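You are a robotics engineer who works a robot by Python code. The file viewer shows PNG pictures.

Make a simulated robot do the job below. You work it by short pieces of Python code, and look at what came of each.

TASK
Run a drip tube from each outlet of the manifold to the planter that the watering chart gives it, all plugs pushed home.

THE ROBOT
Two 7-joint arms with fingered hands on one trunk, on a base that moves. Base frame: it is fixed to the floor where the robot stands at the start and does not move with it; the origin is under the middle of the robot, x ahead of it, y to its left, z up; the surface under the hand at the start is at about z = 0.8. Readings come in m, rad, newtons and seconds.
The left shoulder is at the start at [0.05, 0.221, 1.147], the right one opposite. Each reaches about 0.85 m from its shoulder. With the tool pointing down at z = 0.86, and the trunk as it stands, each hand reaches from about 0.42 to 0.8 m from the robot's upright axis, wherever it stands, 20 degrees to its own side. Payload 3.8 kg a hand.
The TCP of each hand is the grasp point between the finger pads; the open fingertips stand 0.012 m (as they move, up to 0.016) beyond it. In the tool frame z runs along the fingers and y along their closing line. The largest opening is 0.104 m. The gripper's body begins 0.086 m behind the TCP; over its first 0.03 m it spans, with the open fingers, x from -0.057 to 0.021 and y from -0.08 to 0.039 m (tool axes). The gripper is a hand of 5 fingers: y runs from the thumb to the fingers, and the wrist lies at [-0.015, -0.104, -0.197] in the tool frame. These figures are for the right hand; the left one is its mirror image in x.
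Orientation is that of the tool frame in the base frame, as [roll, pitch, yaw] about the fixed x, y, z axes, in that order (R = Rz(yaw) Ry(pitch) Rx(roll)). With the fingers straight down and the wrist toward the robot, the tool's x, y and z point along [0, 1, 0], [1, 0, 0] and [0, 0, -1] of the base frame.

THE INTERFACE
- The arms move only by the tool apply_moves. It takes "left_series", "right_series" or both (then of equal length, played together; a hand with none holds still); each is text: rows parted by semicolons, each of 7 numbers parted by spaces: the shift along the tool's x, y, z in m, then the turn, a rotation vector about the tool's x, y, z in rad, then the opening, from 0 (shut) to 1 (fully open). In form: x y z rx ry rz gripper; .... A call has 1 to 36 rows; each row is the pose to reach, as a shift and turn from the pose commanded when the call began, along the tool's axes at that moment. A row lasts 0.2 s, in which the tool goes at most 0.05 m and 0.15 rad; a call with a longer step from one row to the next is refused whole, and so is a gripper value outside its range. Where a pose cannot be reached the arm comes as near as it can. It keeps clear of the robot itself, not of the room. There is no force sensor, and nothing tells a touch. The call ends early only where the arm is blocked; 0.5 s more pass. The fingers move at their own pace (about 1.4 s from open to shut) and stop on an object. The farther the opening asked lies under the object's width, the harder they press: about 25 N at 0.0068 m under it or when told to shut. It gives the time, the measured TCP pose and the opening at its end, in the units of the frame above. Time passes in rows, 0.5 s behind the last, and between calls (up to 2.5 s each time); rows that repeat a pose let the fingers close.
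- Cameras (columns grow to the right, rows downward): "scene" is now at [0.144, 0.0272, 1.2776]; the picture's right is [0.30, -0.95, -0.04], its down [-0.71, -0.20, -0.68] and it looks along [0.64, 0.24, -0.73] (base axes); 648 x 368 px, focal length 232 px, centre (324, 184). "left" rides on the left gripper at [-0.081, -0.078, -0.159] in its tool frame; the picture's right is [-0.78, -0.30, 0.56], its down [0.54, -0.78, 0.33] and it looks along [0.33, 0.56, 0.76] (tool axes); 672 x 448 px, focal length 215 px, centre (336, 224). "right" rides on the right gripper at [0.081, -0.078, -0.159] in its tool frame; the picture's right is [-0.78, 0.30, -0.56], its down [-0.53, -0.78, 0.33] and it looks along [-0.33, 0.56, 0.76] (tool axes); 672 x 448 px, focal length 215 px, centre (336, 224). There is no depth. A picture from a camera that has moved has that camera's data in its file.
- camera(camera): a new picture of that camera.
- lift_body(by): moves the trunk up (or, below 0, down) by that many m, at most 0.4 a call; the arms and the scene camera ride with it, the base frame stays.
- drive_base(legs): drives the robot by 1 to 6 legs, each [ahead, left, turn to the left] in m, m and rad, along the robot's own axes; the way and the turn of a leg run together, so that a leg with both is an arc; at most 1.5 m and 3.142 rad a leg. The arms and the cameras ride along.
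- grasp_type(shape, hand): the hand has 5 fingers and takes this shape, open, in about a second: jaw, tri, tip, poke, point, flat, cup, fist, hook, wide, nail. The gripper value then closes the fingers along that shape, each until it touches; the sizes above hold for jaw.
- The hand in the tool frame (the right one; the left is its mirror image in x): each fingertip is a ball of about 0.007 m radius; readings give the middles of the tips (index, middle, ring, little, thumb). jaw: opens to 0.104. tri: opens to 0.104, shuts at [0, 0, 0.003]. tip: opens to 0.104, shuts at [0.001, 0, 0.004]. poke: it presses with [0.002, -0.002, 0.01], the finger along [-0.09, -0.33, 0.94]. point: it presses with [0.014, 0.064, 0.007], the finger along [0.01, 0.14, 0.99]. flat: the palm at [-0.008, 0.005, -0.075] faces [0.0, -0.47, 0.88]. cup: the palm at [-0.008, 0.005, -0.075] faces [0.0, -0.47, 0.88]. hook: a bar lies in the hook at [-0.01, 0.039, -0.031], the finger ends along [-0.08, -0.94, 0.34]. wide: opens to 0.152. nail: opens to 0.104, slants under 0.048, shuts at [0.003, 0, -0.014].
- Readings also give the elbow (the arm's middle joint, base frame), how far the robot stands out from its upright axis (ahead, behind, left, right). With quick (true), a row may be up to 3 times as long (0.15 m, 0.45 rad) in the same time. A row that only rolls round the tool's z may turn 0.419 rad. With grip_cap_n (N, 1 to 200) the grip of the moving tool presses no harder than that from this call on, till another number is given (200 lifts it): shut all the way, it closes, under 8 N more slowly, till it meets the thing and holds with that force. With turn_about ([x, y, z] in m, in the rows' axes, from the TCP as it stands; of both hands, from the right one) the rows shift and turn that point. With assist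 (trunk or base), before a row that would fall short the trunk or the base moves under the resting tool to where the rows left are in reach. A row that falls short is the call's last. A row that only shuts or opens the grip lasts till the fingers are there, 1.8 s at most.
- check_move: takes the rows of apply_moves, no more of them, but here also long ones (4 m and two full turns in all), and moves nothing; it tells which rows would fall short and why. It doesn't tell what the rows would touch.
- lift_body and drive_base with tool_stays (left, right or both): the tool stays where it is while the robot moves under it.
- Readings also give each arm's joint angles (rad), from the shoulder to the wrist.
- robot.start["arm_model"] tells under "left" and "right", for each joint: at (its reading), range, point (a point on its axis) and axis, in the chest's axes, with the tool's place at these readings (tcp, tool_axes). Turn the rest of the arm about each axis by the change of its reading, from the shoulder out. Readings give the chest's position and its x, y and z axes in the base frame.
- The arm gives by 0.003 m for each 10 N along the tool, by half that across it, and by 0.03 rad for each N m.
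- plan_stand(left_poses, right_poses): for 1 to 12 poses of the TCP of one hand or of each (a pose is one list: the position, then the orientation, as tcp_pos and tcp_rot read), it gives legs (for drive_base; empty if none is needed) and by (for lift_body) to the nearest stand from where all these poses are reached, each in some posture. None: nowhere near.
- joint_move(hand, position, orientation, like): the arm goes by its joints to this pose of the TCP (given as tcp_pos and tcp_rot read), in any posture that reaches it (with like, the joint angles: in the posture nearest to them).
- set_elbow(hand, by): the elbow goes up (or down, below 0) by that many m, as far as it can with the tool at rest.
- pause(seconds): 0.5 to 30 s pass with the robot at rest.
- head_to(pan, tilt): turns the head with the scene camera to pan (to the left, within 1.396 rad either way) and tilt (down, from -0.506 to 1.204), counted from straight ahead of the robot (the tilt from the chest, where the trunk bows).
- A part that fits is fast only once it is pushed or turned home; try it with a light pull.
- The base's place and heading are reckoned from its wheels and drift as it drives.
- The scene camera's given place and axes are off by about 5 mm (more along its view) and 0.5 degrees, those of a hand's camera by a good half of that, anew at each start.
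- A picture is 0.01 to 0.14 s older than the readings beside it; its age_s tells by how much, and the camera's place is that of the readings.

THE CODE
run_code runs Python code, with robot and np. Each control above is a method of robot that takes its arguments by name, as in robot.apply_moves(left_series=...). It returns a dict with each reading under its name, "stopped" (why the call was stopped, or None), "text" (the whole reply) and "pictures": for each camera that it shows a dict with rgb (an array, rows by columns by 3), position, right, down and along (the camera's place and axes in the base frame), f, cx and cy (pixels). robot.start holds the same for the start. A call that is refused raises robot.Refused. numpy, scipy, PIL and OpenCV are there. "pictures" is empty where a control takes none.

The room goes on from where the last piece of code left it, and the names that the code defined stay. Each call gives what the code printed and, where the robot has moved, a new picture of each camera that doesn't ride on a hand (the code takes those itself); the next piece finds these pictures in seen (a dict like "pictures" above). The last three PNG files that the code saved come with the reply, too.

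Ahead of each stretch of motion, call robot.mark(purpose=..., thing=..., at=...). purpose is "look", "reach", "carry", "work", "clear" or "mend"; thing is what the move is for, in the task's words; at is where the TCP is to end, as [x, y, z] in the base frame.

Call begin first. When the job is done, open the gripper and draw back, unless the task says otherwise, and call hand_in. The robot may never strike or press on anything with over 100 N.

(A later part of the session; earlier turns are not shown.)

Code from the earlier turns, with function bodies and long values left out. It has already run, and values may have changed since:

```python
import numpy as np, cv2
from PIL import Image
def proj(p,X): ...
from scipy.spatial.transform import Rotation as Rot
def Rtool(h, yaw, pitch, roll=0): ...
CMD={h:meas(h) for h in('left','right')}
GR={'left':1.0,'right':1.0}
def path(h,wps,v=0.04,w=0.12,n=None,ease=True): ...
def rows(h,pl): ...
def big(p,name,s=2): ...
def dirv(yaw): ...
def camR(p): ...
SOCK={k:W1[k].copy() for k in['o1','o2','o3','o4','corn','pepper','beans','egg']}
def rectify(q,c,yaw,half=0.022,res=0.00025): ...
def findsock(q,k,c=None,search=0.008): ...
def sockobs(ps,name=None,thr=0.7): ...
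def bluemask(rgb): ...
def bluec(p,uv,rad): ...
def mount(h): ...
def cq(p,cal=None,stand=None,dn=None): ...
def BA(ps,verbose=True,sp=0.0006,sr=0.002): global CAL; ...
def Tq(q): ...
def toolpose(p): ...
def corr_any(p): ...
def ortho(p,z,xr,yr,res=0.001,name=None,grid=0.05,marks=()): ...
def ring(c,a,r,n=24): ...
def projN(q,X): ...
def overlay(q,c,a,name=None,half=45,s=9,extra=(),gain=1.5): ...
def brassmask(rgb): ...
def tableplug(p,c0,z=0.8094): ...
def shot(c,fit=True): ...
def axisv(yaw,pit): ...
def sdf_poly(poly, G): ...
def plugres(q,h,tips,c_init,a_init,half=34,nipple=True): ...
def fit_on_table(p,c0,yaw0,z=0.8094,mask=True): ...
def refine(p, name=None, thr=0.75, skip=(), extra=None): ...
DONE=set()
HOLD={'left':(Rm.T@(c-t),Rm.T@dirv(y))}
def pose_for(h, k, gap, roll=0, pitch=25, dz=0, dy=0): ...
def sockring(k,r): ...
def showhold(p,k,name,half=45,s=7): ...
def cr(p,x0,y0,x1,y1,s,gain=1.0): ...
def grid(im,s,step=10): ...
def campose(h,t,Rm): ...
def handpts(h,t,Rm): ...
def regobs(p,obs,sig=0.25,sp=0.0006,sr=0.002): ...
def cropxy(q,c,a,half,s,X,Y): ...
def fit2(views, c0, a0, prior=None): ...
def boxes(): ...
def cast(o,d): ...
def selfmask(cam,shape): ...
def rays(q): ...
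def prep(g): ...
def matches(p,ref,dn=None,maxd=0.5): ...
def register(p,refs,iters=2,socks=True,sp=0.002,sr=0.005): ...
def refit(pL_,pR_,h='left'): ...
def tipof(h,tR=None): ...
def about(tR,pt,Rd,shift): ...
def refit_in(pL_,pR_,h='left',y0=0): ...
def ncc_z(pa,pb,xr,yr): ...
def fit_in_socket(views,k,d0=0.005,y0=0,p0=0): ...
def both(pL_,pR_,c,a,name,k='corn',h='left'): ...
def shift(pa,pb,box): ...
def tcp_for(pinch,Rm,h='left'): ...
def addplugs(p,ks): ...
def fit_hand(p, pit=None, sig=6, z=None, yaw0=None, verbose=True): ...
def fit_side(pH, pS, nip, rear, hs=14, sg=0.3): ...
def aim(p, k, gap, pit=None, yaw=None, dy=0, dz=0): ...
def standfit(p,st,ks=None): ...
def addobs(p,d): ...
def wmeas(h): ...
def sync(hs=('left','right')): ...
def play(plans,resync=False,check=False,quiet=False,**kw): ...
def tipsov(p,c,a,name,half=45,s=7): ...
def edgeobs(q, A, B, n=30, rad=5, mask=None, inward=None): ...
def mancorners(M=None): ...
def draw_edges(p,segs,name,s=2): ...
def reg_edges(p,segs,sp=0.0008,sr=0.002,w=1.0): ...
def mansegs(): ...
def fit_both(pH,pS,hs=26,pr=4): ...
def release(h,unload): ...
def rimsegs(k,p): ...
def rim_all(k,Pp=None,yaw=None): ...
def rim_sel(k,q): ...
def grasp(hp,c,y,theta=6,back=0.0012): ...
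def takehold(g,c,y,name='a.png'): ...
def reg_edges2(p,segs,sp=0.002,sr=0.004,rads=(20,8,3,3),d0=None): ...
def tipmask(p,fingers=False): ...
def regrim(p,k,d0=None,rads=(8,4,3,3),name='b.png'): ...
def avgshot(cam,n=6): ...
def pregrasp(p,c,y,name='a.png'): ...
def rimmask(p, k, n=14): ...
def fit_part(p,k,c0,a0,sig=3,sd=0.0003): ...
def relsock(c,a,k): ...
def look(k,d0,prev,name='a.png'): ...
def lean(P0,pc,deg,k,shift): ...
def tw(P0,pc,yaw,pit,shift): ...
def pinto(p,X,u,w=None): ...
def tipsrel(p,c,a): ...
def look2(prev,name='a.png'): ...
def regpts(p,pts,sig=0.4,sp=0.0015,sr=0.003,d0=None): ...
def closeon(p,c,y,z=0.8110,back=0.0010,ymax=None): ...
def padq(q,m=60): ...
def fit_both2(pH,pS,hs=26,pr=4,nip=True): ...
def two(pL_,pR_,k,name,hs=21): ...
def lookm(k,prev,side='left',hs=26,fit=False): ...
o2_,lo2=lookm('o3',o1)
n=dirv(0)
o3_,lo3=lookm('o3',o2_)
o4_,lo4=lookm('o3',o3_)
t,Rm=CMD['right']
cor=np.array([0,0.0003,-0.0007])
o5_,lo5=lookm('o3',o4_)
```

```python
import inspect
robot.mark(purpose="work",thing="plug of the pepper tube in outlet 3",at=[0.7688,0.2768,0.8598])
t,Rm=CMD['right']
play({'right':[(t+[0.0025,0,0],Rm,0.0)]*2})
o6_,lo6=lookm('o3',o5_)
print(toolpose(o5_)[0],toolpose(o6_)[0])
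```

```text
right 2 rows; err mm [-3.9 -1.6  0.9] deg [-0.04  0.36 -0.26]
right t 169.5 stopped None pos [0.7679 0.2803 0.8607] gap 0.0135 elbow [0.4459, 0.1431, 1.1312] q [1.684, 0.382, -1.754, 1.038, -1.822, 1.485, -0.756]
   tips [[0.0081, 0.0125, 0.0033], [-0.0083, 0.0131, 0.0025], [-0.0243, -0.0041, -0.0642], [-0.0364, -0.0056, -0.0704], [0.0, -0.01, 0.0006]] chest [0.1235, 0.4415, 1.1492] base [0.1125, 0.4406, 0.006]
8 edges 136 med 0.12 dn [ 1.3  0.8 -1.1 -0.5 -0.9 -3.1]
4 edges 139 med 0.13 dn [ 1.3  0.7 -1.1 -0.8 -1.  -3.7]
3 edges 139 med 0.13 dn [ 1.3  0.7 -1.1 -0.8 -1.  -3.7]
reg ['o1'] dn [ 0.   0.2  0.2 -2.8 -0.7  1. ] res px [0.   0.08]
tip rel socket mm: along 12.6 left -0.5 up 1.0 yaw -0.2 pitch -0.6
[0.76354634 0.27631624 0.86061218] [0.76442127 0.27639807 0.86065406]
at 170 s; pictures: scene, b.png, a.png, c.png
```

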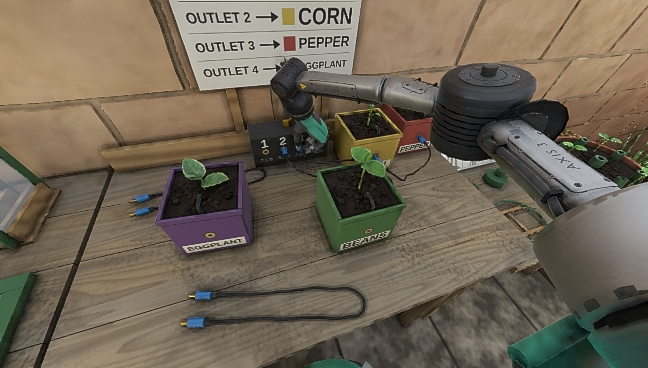

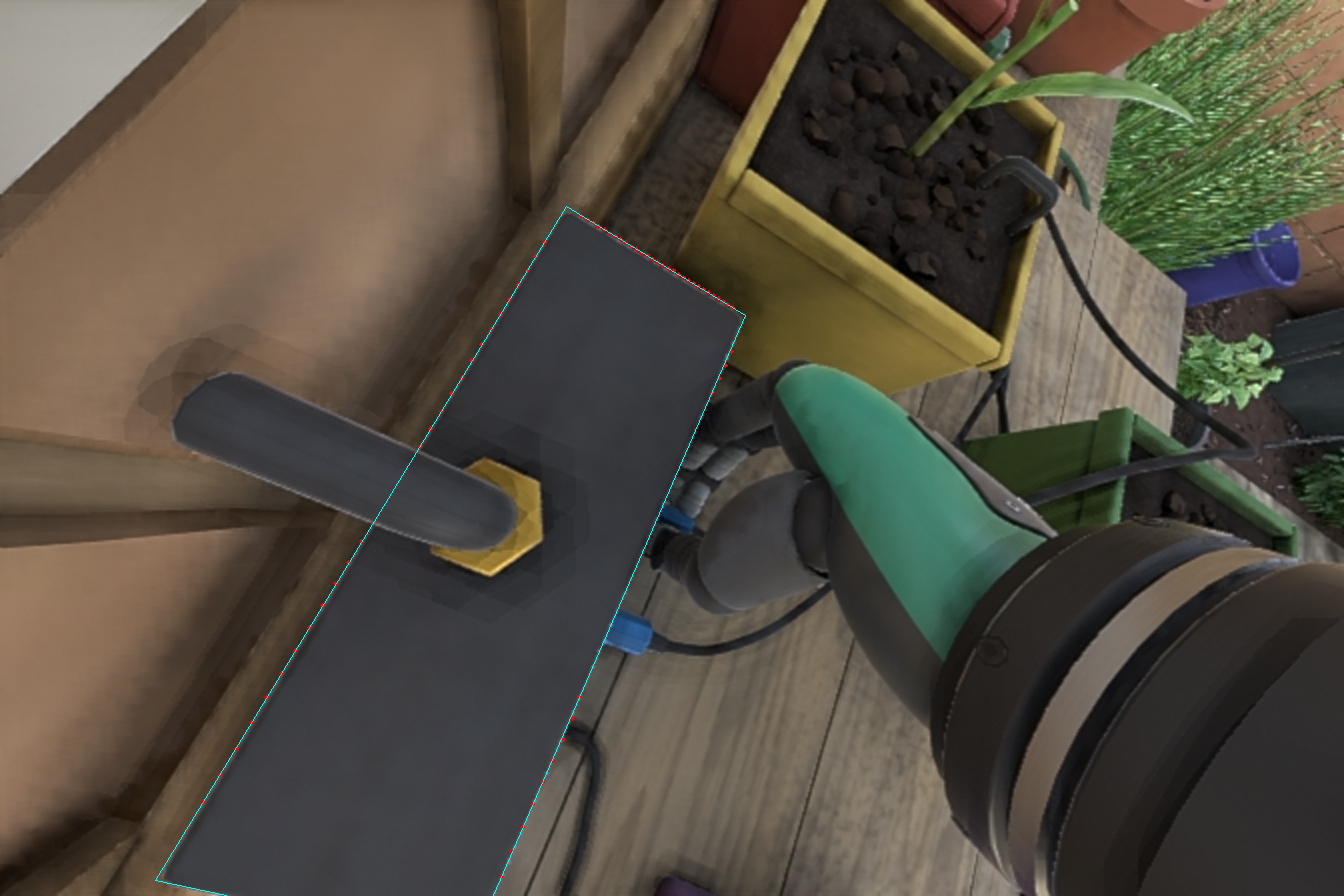

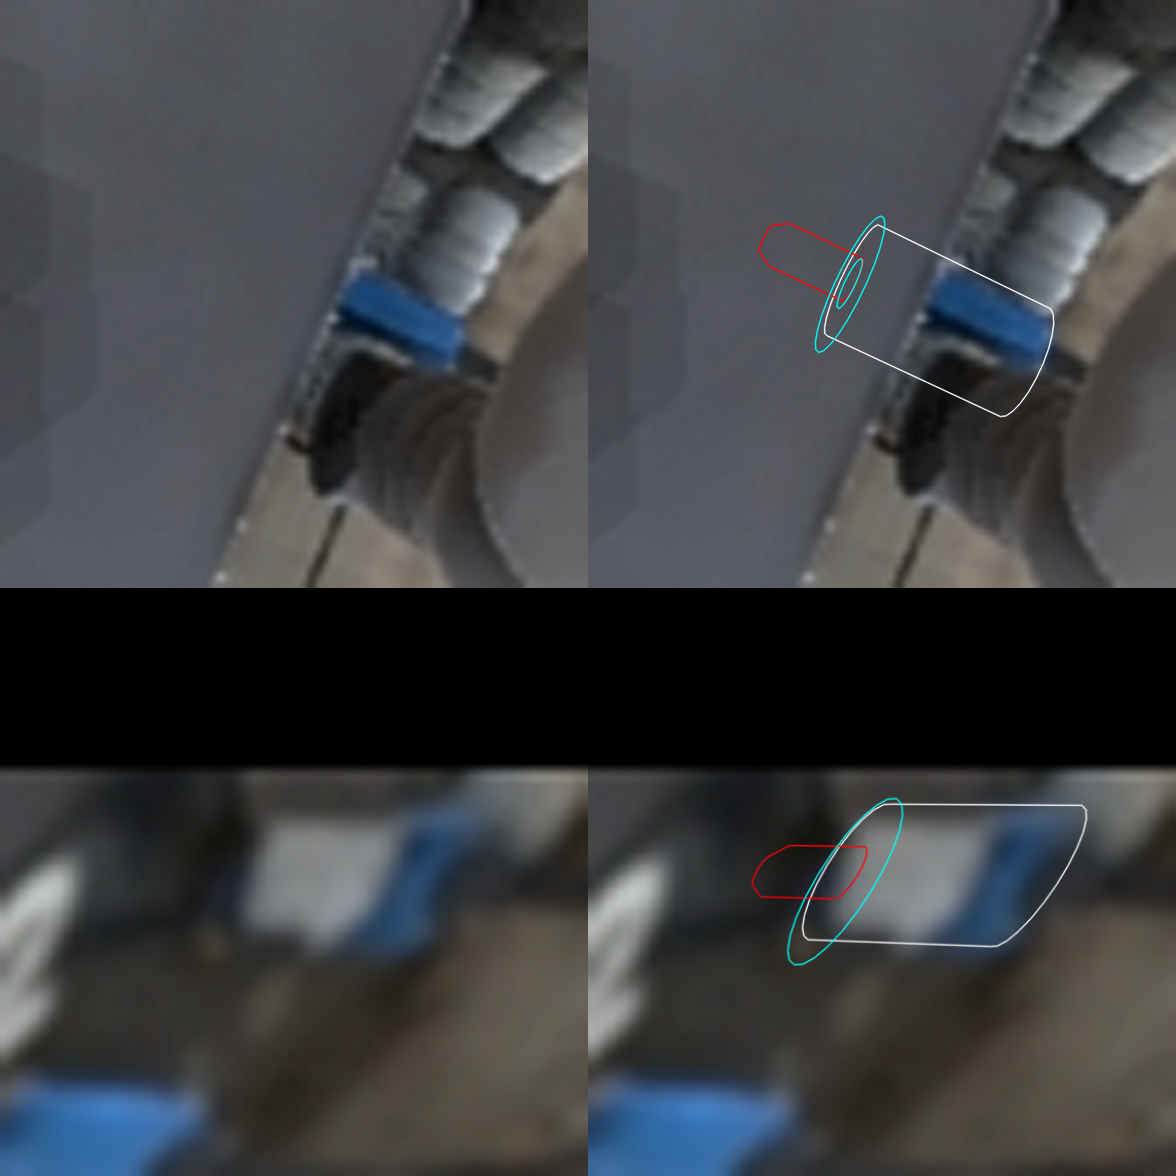

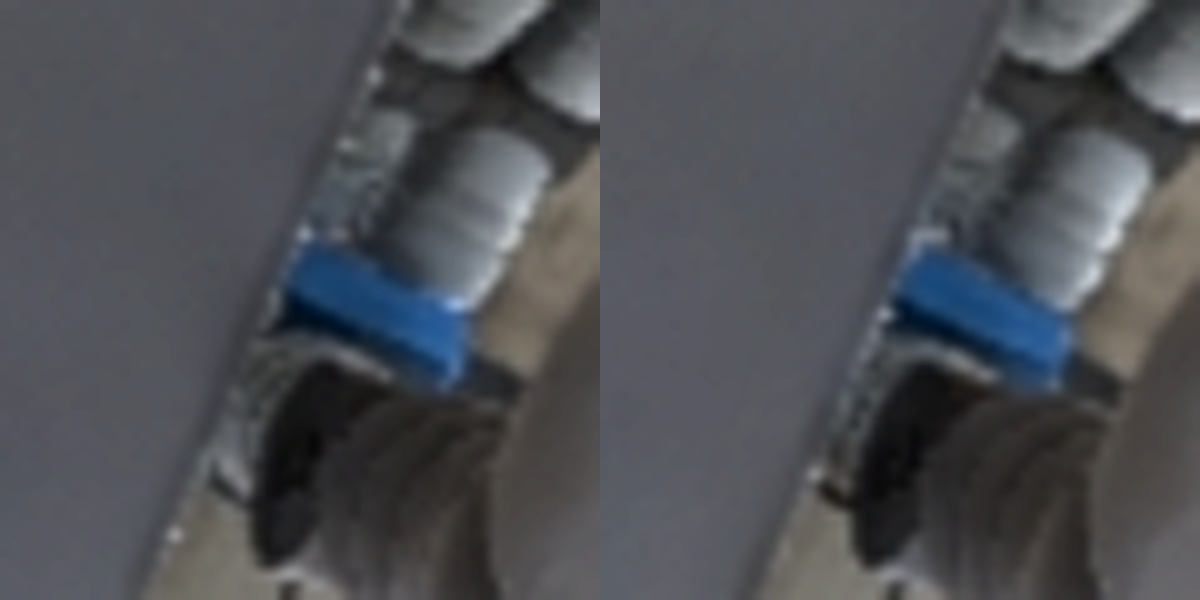

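```python
robot.mark(purpose="work",thing="light pull on the plug in outlet 3",at=[0.7598,0.2768,0.8598])
t,Rm=CMD['right']
play({'right':[(t+[-0.005,0,0],Rm,0.0),(t+[-0.009,0,0],Rm,0.0),(t+[-0.009,0,0],Rm,0.0)]})
o7_,lo7=lookm('o3',o6_)
print(toolpose(o6_)[0],toolpose(o7_)[0],CMD['right'][0])
```

```text
right 3 rows; err mm [ 2.9 -1.9 -0.2] deg [ 0.09 -0.05 -0.17]
right t 170.2 stopped None pos [0.7657 0.28   0.8596] gap 0.013 elbow [0.4489, 0.1339, 1.1319] q [1.689, 0.405, -1.756, 1.084, -1.831, 1.485, -0.73]
   tips [[0.009, 0.0117, 0.0029], [-0.0073, 0.0129, 0.0027], [-0.0243, -0.0041, -0.0642], [-0.0364, -0.0056, -0.0704], [0.0015, -0.01, 0.0009]] chest [0.1257, 0.4413, 1.1505] base [0.113, 0.4406, 0.006]
8 edges 147 med 0.11 dn [-0.2 -0.3  0.8 -0.1 -1.2 -3. ]
4 edges 140 med 0.11 dn [-0.2 -0.2  0.5 -0.2 -1.  -3. ]
3 edges 141 med 0.11 dn [-0.2 -0.2  0.6 -0.2 -1.1 -3.1]
reg ['o1'] dn [-0.  -0.   0.   0.  -0.1 -0.1] res px [-0.01 -0.  ]
tip rel socket mm: along 11.0 left -0.3 up 1.1 yaw -0.2 pitch -0.1
[0.76442127 0.27639807 0.86065406] [0.76280878 0.27664027 0.86058114] [0.75974741 0.27681102 0.85981335]
at 170 s; pictures: scene, b.png, a.png, c.png
```

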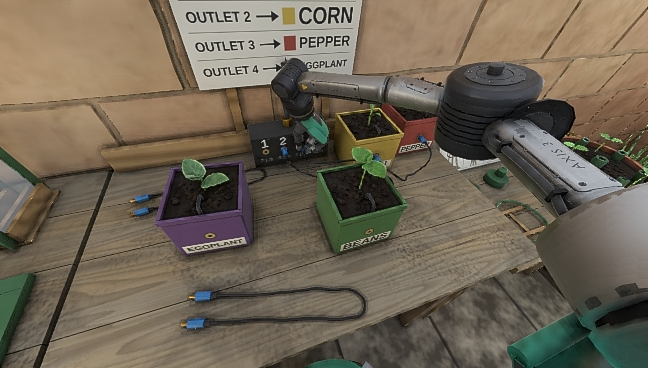

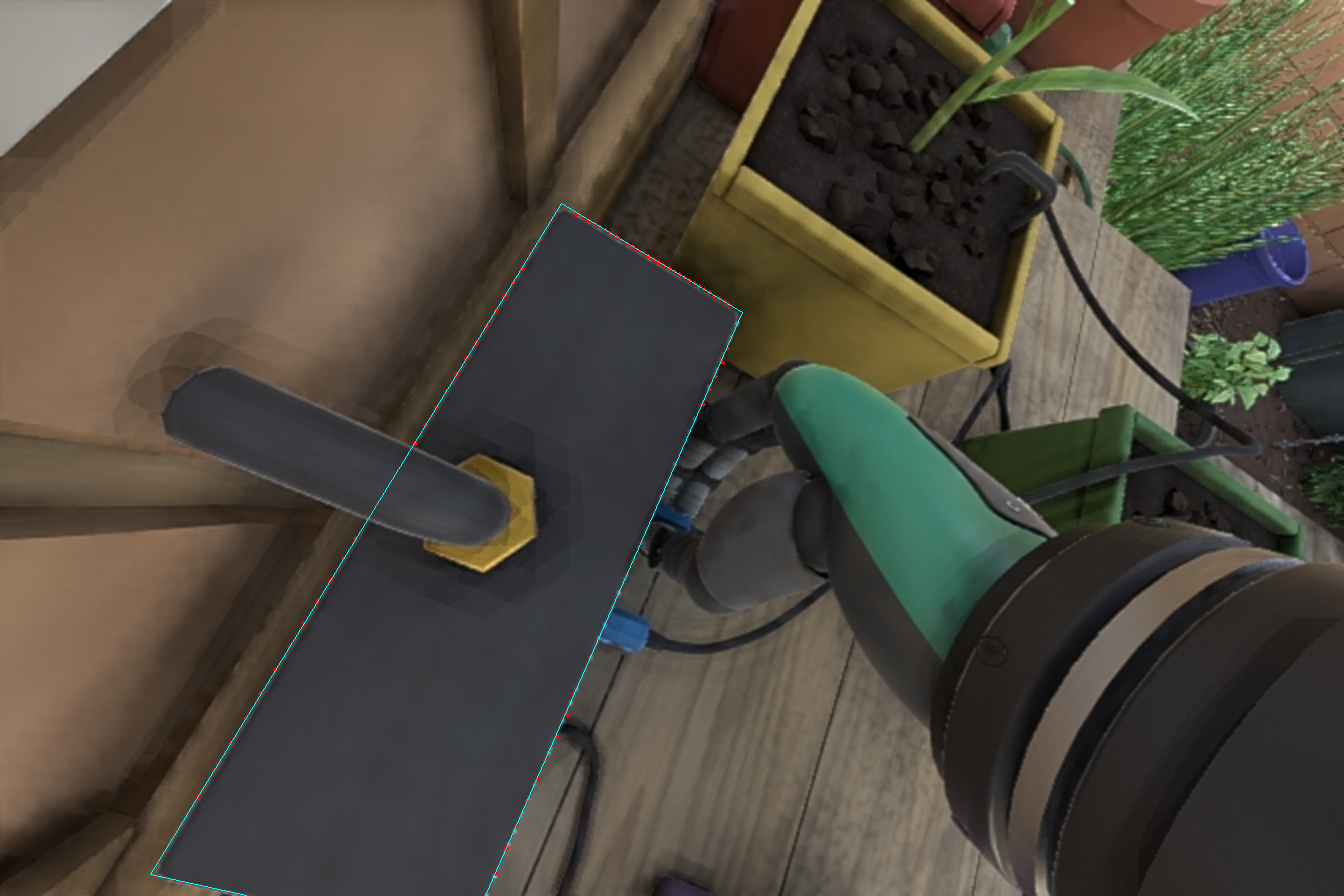

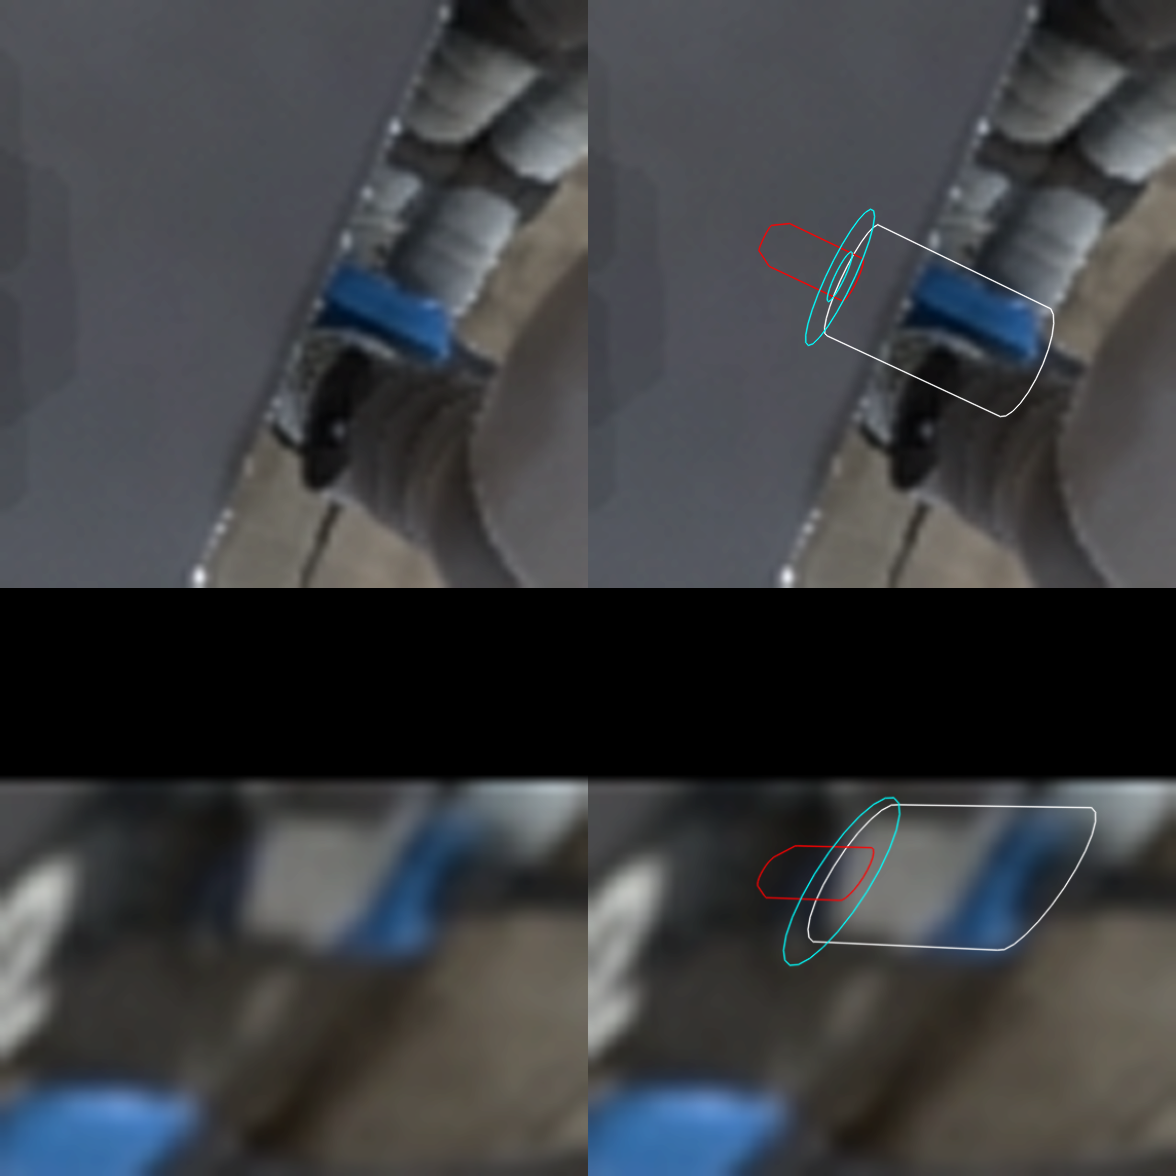

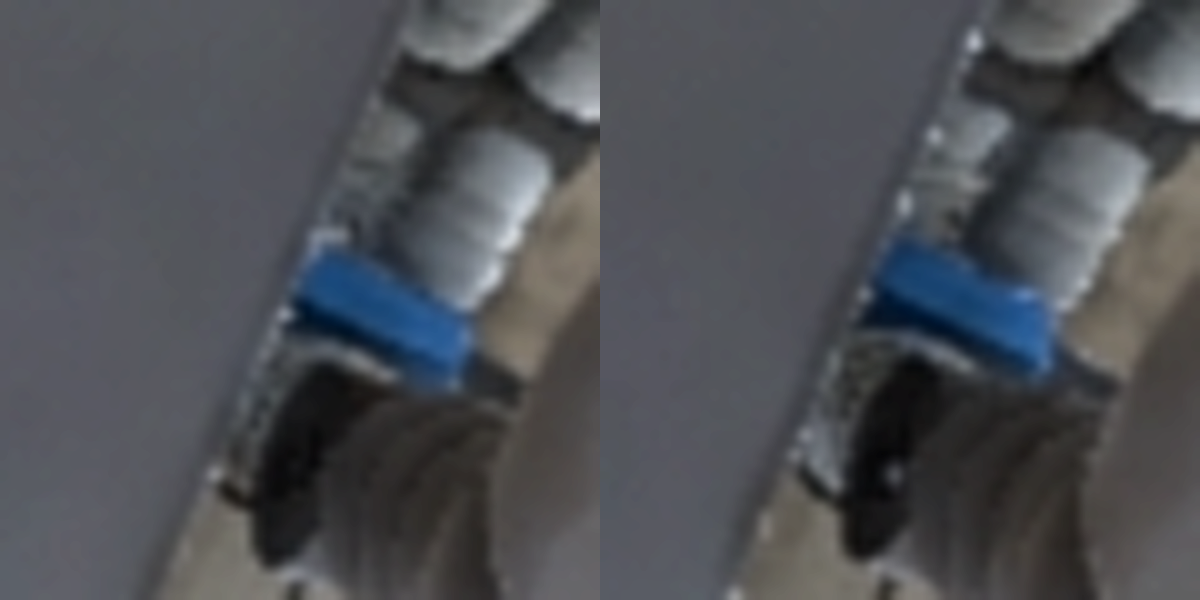

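```python
DONE.add('o3')
robot.mark(purpose="clear",thing="plug in outlet 3",at=[0.53,0.335,1.04])
t,Rm=CMD['right']
t0=t+[0.003,0,0]
wps=[(t0-Rm[:,2]*0.04+[-0.006,0,0],Rm,0.28),(np.array([0.70,0.285,0.99]),Rtool('right',15,8,10),0.28),(np.array([0.53,0.335,1.04]),Rtool('right',73,5.5,-2.5),0.28)]
sv=(CMD['right'],GR['right'])
CMD['right']=(t0,Rm);GR['right']=0.28
pl=path('right',wps,v=0.035,w=0.12)
CMD['right'],GR['right']=sv
pl=[(t0,Rm,0.0),(t0,Rm,0.28)]+pl
print(len(pl),robot.check_move(right_series=rows('right',pl))['text'])
```

```text
17 every row is in reach
right fingertips at the last pose, as now bent (base frame): [[0.549, 0.344, 1.039], [0.545, 0.329, 1.037], [0.519, 0.311, 1.102], [0.513, 0.3, 1.106], [0.525, 0.343, 1.039]]
at 170 s; pictures: scene
```

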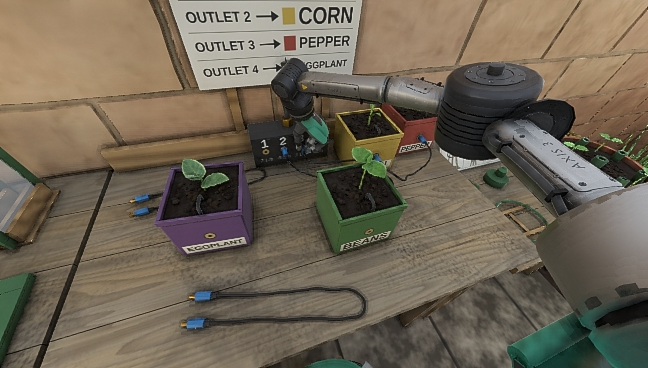

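```python
wps=[(t0-Rm[:,2]*0.04+[-0.006,0,0],Rm,0.28),(np.array([0.68,0.29,1.01]),Rtool('right',22,8,10),0.28)]
sv=(CMD['right'],GR['right'])
CMD['right']=(t0,Rm);GR['right']=0.28
pl=path('right',wps,v=0.035,w=0.12)
CMD['right'],GR['right']=sv
pl=[(t0,Rm,0.0),(t0,Rm,0.28)]+pl
play({'right':pl},check=True)
pr=avgshot('right',3);pl_=avgshot('left',3);sc=avgshot('scene',3)
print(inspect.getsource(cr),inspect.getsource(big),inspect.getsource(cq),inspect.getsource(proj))
Image.fromarray(pr['rgb'].astype(np.uint8)).resize((1344,896),Image.BICUBIC).save('a.png')
Image.fromarray(pl_['rgb'].astype(np.uint8)).resize((1344,896),Image.BICUBIC).save('b.png')
```

```text
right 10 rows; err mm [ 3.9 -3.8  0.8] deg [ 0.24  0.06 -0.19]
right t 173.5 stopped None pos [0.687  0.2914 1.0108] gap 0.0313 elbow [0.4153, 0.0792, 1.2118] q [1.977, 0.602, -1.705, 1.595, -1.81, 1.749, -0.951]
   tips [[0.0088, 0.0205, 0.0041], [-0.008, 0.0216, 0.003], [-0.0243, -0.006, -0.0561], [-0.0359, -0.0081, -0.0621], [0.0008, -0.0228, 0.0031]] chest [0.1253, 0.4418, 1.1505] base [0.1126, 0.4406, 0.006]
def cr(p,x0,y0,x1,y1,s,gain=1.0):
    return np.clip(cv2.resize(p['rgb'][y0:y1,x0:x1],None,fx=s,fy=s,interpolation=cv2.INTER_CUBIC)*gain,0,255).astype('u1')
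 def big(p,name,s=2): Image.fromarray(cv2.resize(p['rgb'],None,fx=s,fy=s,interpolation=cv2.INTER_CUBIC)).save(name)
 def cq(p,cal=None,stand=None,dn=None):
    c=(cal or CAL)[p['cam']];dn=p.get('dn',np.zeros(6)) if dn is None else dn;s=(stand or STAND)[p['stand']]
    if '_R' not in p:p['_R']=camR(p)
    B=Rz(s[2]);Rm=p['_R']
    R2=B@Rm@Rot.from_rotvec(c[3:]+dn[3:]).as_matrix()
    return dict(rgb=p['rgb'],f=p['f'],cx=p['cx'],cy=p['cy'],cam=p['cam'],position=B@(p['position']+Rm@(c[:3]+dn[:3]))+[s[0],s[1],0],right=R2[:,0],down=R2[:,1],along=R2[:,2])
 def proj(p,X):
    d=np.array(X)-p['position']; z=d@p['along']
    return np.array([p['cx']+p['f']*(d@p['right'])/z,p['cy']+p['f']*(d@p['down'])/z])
at 173 s; pictures: scene, a.png, b.png
```

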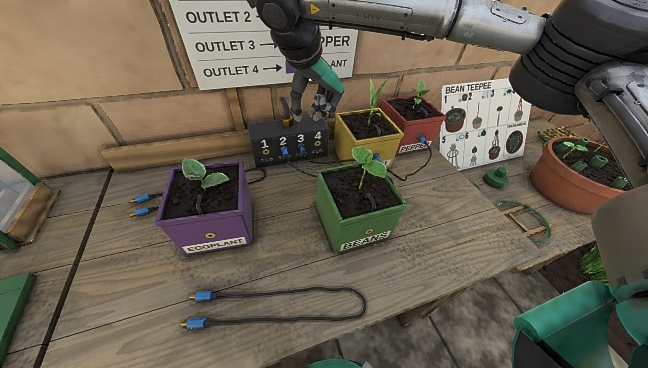

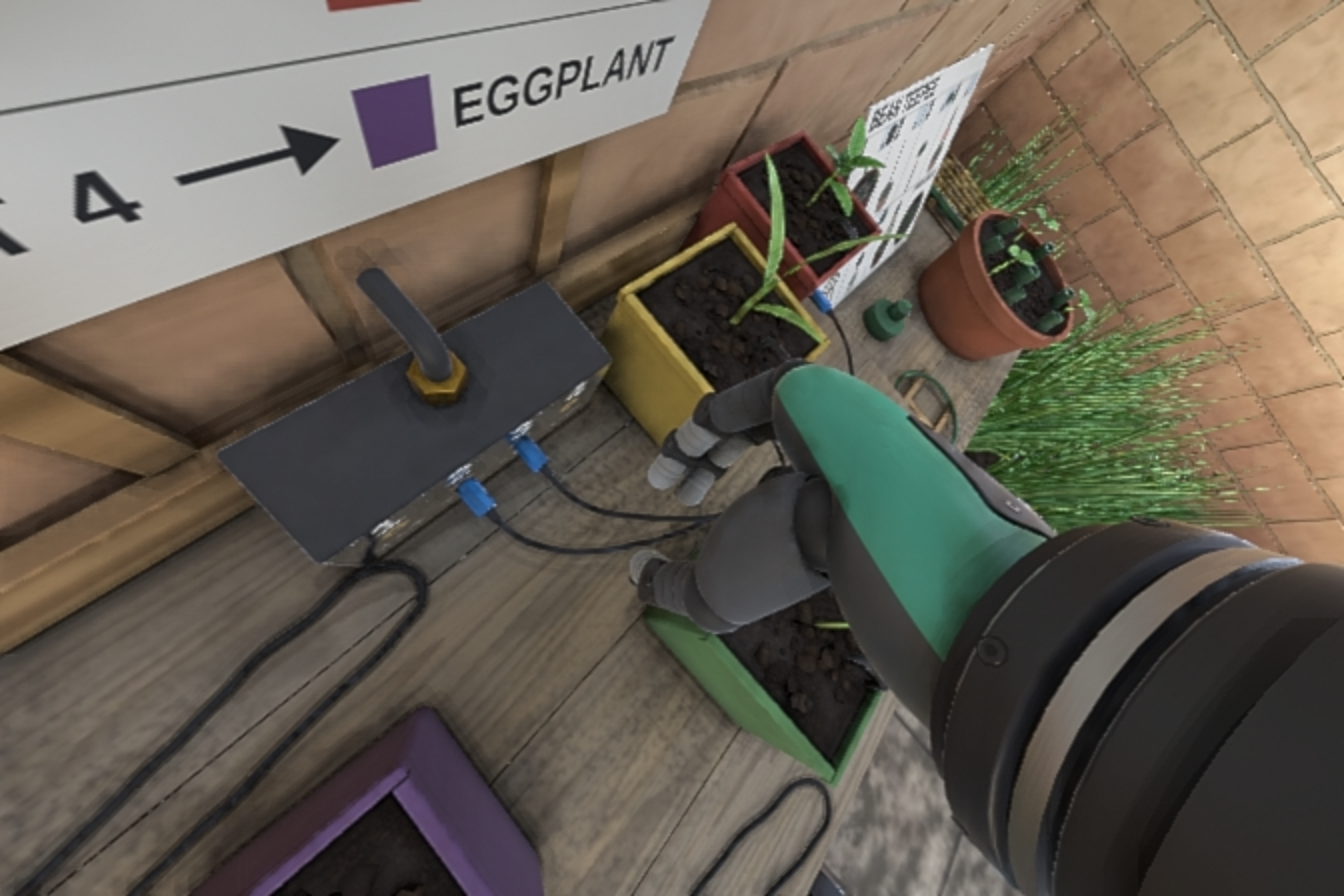

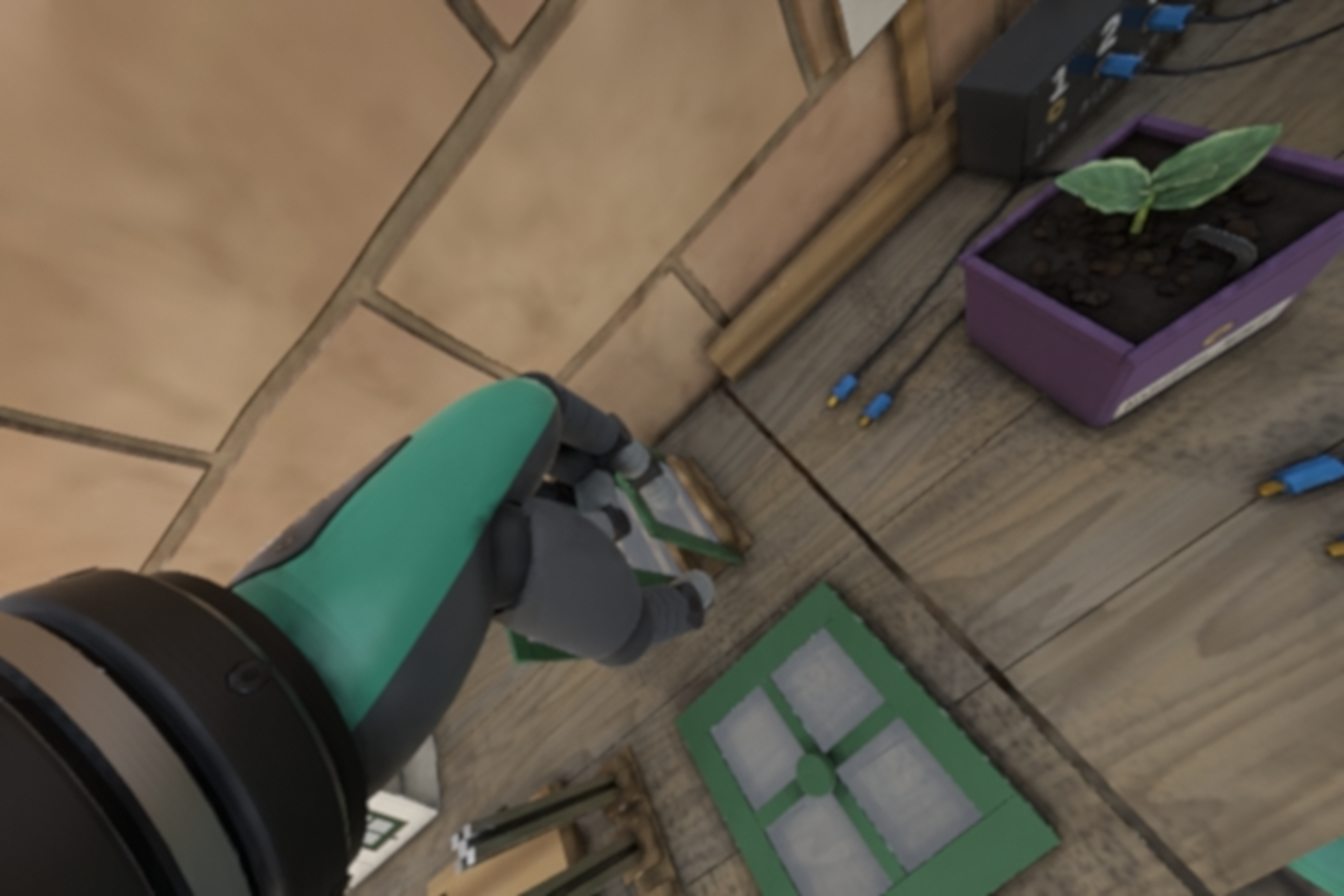

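```python
reg_edges2(pr,mansegs(),rads=(8,4,3),d0=o7_['dn'].copy(),sp=0.003,sr=0.004)
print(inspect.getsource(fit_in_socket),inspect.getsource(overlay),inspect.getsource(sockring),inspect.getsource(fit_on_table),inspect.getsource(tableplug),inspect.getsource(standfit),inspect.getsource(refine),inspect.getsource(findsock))
Image.fromarray(cr(pr,215,200,295,270,14,1.5)).save('a.png')
Image.fromarray(cr(pl_,520,0,620,65,12,1.5)).save('b.png')
Image.fromarray(cr(sc,240,100,460,220,6,1.2)).save('c.png')
```

```text
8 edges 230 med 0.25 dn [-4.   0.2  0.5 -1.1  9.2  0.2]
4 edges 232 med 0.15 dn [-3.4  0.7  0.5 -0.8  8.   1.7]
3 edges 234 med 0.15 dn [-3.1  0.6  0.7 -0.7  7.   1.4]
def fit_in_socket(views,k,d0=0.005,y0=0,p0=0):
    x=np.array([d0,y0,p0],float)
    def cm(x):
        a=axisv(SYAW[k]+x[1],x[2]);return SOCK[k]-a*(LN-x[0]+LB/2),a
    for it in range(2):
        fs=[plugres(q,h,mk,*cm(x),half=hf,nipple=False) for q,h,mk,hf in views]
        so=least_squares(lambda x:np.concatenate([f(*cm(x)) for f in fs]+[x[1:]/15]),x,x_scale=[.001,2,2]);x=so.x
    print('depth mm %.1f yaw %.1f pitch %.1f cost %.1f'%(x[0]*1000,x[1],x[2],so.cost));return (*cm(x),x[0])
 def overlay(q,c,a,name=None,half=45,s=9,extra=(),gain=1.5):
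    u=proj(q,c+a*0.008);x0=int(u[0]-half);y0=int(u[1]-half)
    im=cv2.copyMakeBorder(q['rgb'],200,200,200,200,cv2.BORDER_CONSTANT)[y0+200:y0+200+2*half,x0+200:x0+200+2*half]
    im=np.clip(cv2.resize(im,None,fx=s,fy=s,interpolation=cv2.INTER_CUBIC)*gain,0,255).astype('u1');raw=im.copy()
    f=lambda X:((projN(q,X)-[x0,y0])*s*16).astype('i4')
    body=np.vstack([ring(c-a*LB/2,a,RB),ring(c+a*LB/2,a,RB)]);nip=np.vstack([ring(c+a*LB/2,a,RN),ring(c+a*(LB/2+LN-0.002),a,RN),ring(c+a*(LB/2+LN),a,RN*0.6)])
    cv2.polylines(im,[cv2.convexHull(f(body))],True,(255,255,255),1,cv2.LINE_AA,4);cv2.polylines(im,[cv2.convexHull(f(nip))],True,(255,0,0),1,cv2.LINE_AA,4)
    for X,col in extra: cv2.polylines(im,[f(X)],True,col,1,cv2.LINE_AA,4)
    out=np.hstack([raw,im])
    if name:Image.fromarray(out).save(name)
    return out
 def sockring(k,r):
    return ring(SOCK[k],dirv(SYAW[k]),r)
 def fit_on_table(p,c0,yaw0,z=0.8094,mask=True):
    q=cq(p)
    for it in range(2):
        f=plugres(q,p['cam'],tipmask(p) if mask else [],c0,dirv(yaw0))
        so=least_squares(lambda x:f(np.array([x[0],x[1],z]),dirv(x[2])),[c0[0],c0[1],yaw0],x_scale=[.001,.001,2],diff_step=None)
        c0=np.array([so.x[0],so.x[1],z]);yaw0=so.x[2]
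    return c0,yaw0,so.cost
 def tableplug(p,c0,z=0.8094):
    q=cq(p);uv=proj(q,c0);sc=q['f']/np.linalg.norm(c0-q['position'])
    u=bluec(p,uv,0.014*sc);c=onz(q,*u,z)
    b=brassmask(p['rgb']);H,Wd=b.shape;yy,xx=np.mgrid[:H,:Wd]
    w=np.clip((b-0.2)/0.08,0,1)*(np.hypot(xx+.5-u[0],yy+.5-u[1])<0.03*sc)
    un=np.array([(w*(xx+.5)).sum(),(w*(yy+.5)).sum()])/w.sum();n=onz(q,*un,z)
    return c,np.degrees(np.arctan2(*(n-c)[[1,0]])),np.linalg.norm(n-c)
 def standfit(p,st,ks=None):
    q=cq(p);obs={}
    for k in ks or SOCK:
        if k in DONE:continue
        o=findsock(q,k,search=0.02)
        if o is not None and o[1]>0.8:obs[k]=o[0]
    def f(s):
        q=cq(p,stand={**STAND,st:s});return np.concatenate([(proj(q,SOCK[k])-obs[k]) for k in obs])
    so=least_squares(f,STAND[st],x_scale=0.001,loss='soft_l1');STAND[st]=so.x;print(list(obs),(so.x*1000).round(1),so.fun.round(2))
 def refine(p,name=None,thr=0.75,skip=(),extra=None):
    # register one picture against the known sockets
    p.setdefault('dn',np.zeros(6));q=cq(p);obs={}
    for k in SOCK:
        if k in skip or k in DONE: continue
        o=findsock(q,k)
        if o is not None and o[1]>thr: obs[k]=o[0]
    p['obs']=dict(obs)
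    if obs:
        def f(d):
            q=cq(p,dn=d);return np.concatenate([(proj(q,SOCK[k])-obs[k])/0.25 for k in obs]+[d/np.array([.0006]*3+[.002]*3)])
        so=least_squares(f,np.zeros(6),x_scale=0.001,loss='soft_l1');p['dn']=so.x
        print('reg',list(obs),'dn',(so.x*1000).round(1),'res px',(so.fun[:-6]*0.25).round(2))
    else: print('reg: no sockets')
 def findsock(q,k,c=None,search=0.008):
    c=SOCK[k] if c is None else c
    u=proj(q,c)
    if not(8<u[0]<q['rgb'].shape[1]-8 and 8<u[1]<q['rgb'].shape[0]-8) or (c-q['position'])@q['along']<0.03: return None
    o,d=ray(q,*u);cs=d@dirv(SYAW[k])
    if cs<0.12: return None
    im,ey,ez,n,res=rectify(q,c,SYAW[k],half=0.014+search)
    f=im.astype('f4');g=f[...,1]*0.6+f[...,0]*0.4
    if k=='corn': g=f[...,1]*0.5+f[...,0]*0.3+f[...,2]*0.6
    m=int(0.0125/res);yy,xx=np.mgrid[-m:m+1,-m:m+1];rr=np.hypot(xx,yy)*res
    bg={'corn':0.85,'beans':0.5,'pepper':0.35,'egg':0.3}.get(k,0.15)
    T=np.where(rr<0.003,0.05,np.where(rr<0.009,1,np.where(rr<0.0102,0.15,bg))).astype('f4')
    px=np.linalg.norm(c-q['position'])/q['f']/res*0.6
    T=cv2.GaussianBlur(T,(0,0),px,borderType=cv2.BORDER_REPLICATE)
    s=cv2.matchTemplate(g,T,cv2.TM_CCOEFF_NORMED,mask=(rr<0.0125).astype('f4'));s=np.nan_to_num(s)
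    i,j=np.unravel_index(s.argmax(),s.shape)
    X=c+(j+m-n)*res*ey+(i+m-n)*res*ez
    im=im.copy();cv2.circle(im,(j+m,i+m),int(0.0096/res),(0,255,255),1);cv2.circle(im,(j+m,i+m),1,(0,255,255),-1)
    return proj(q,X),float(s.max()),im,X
at 173 s; pictures: a.png, b.png, c.png
```

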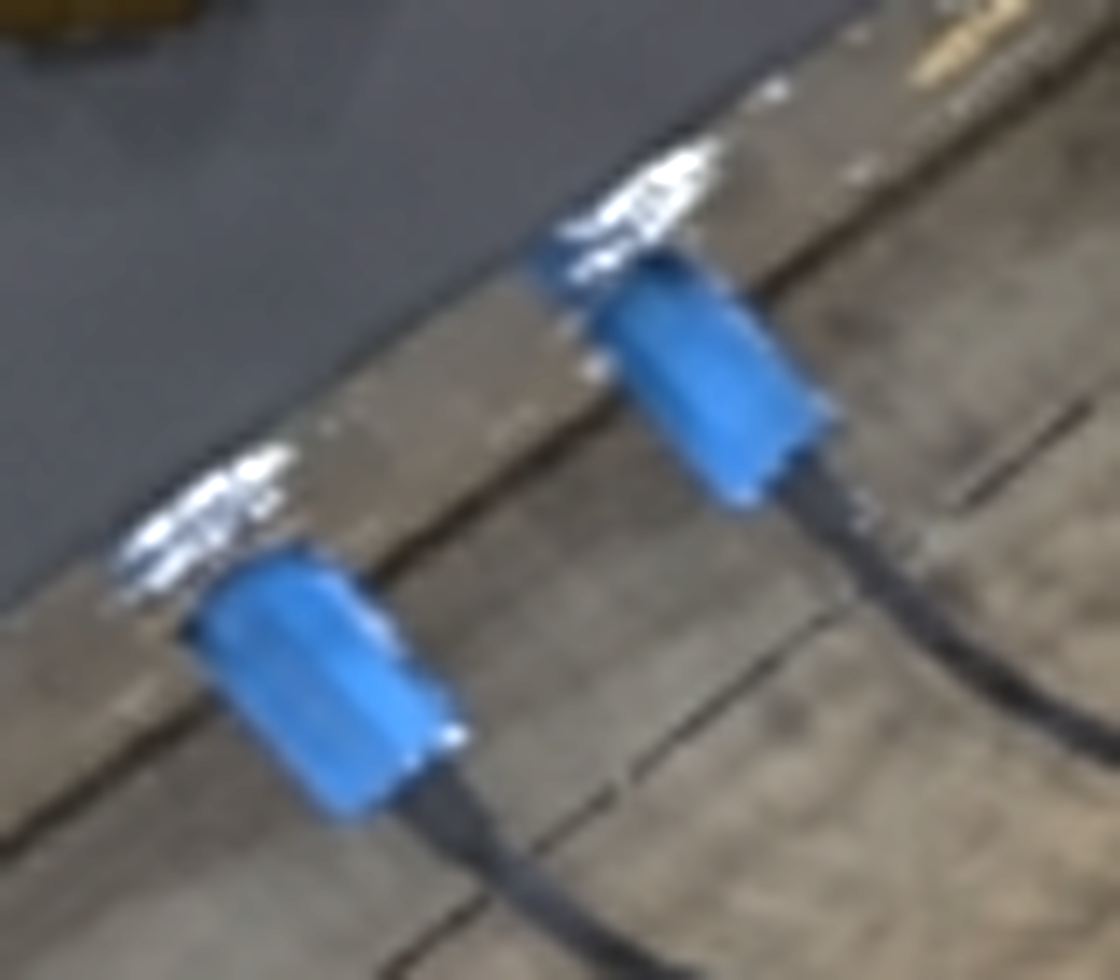

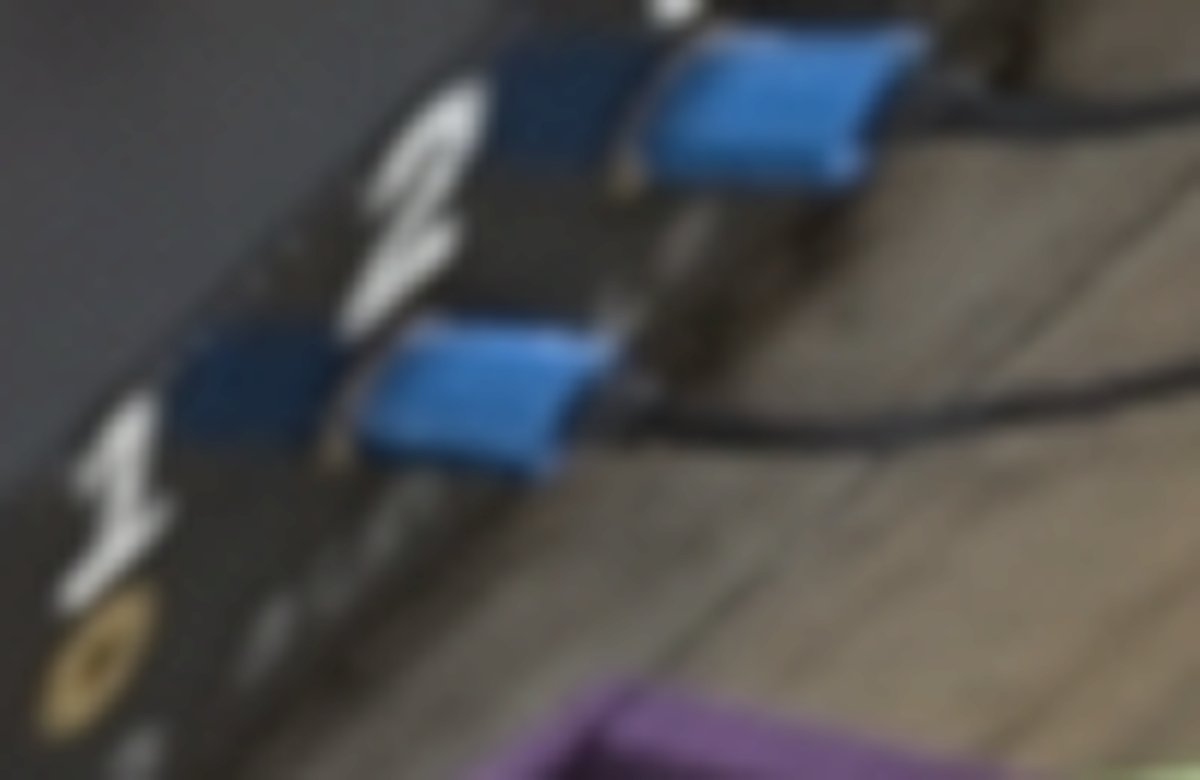

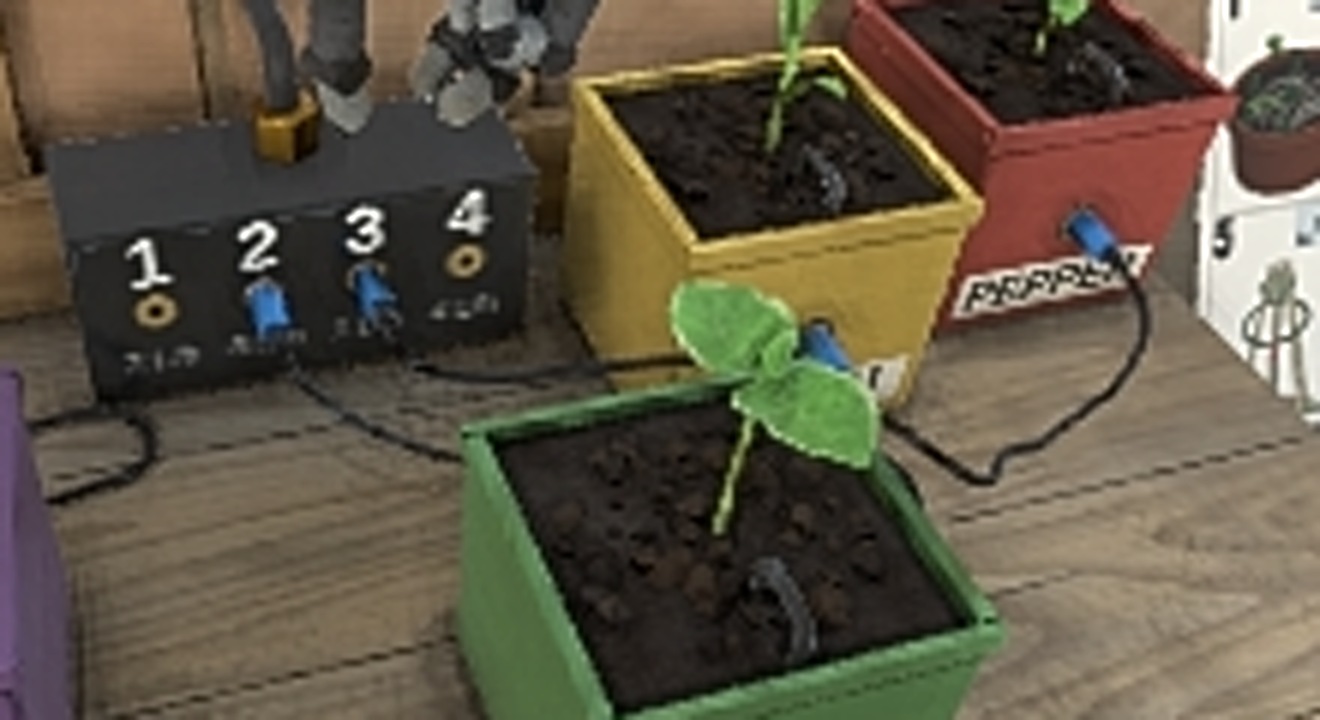

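```python
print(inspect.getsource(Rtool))
def rpy(Rm): return list(Rot.from_matrix(Rm).as_euler('xyz'))
HT=(np.array([0.0005,0.0010,0.003]),np.array([0.995,0,0.096]));HOLD['right']=HT
poses={'A1':(np.array([0.4546,0.5468,0.811]),Rtool('right',73,5.5,-2.5)),'A2':(np.array([0.42,0.55,0.811]),Rtool('right',110,5.5,-2.5)),
'D2':(np.array([0.736,0.6865,0.811]),Rtool('right',95,5.5,-2.5)),'D1':(np.array([0.693,0.681,0.811]),Rtool('right',100,5.5,-2.5)),
'o4':pose_for('right','o4',-0.012,roll=-3,pitch=6),'o1':pose_for('right','o1',-0.012,roll=10,pitch=6),
'egg':pose_for('right','egg',-0.012,roll=20,pitch=6),'beans':pose_for('right','beans',-0.012,roll=20,pitch=6),
'egg2':(SOCK['egg']-dirv(-4.7)*0.013,Rtool('right',-4.7,25,20)),'beans2':(SOCK['beans']-dirv(0)*0.013,Rtool('right',0,25,20))}
r=robot.plan_stand(right_poses=[list(t)+rpy(Rm) for t,Rm in poses.values()]);print(r['text'])
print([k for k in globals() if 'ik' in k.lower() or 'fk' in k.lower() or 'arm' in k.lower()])
```

```text
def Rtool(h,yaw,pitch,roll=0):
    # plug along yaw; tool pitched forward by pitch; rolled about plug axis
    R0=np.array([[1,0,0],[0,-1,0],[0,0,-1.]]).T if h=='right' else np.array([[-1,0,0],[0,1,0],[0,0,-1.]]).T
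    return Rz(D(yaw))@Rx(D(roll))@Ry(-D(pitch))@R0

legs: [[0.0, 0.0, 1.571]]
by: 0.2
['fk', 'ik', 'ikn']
at 173 s; pictures: scene
```

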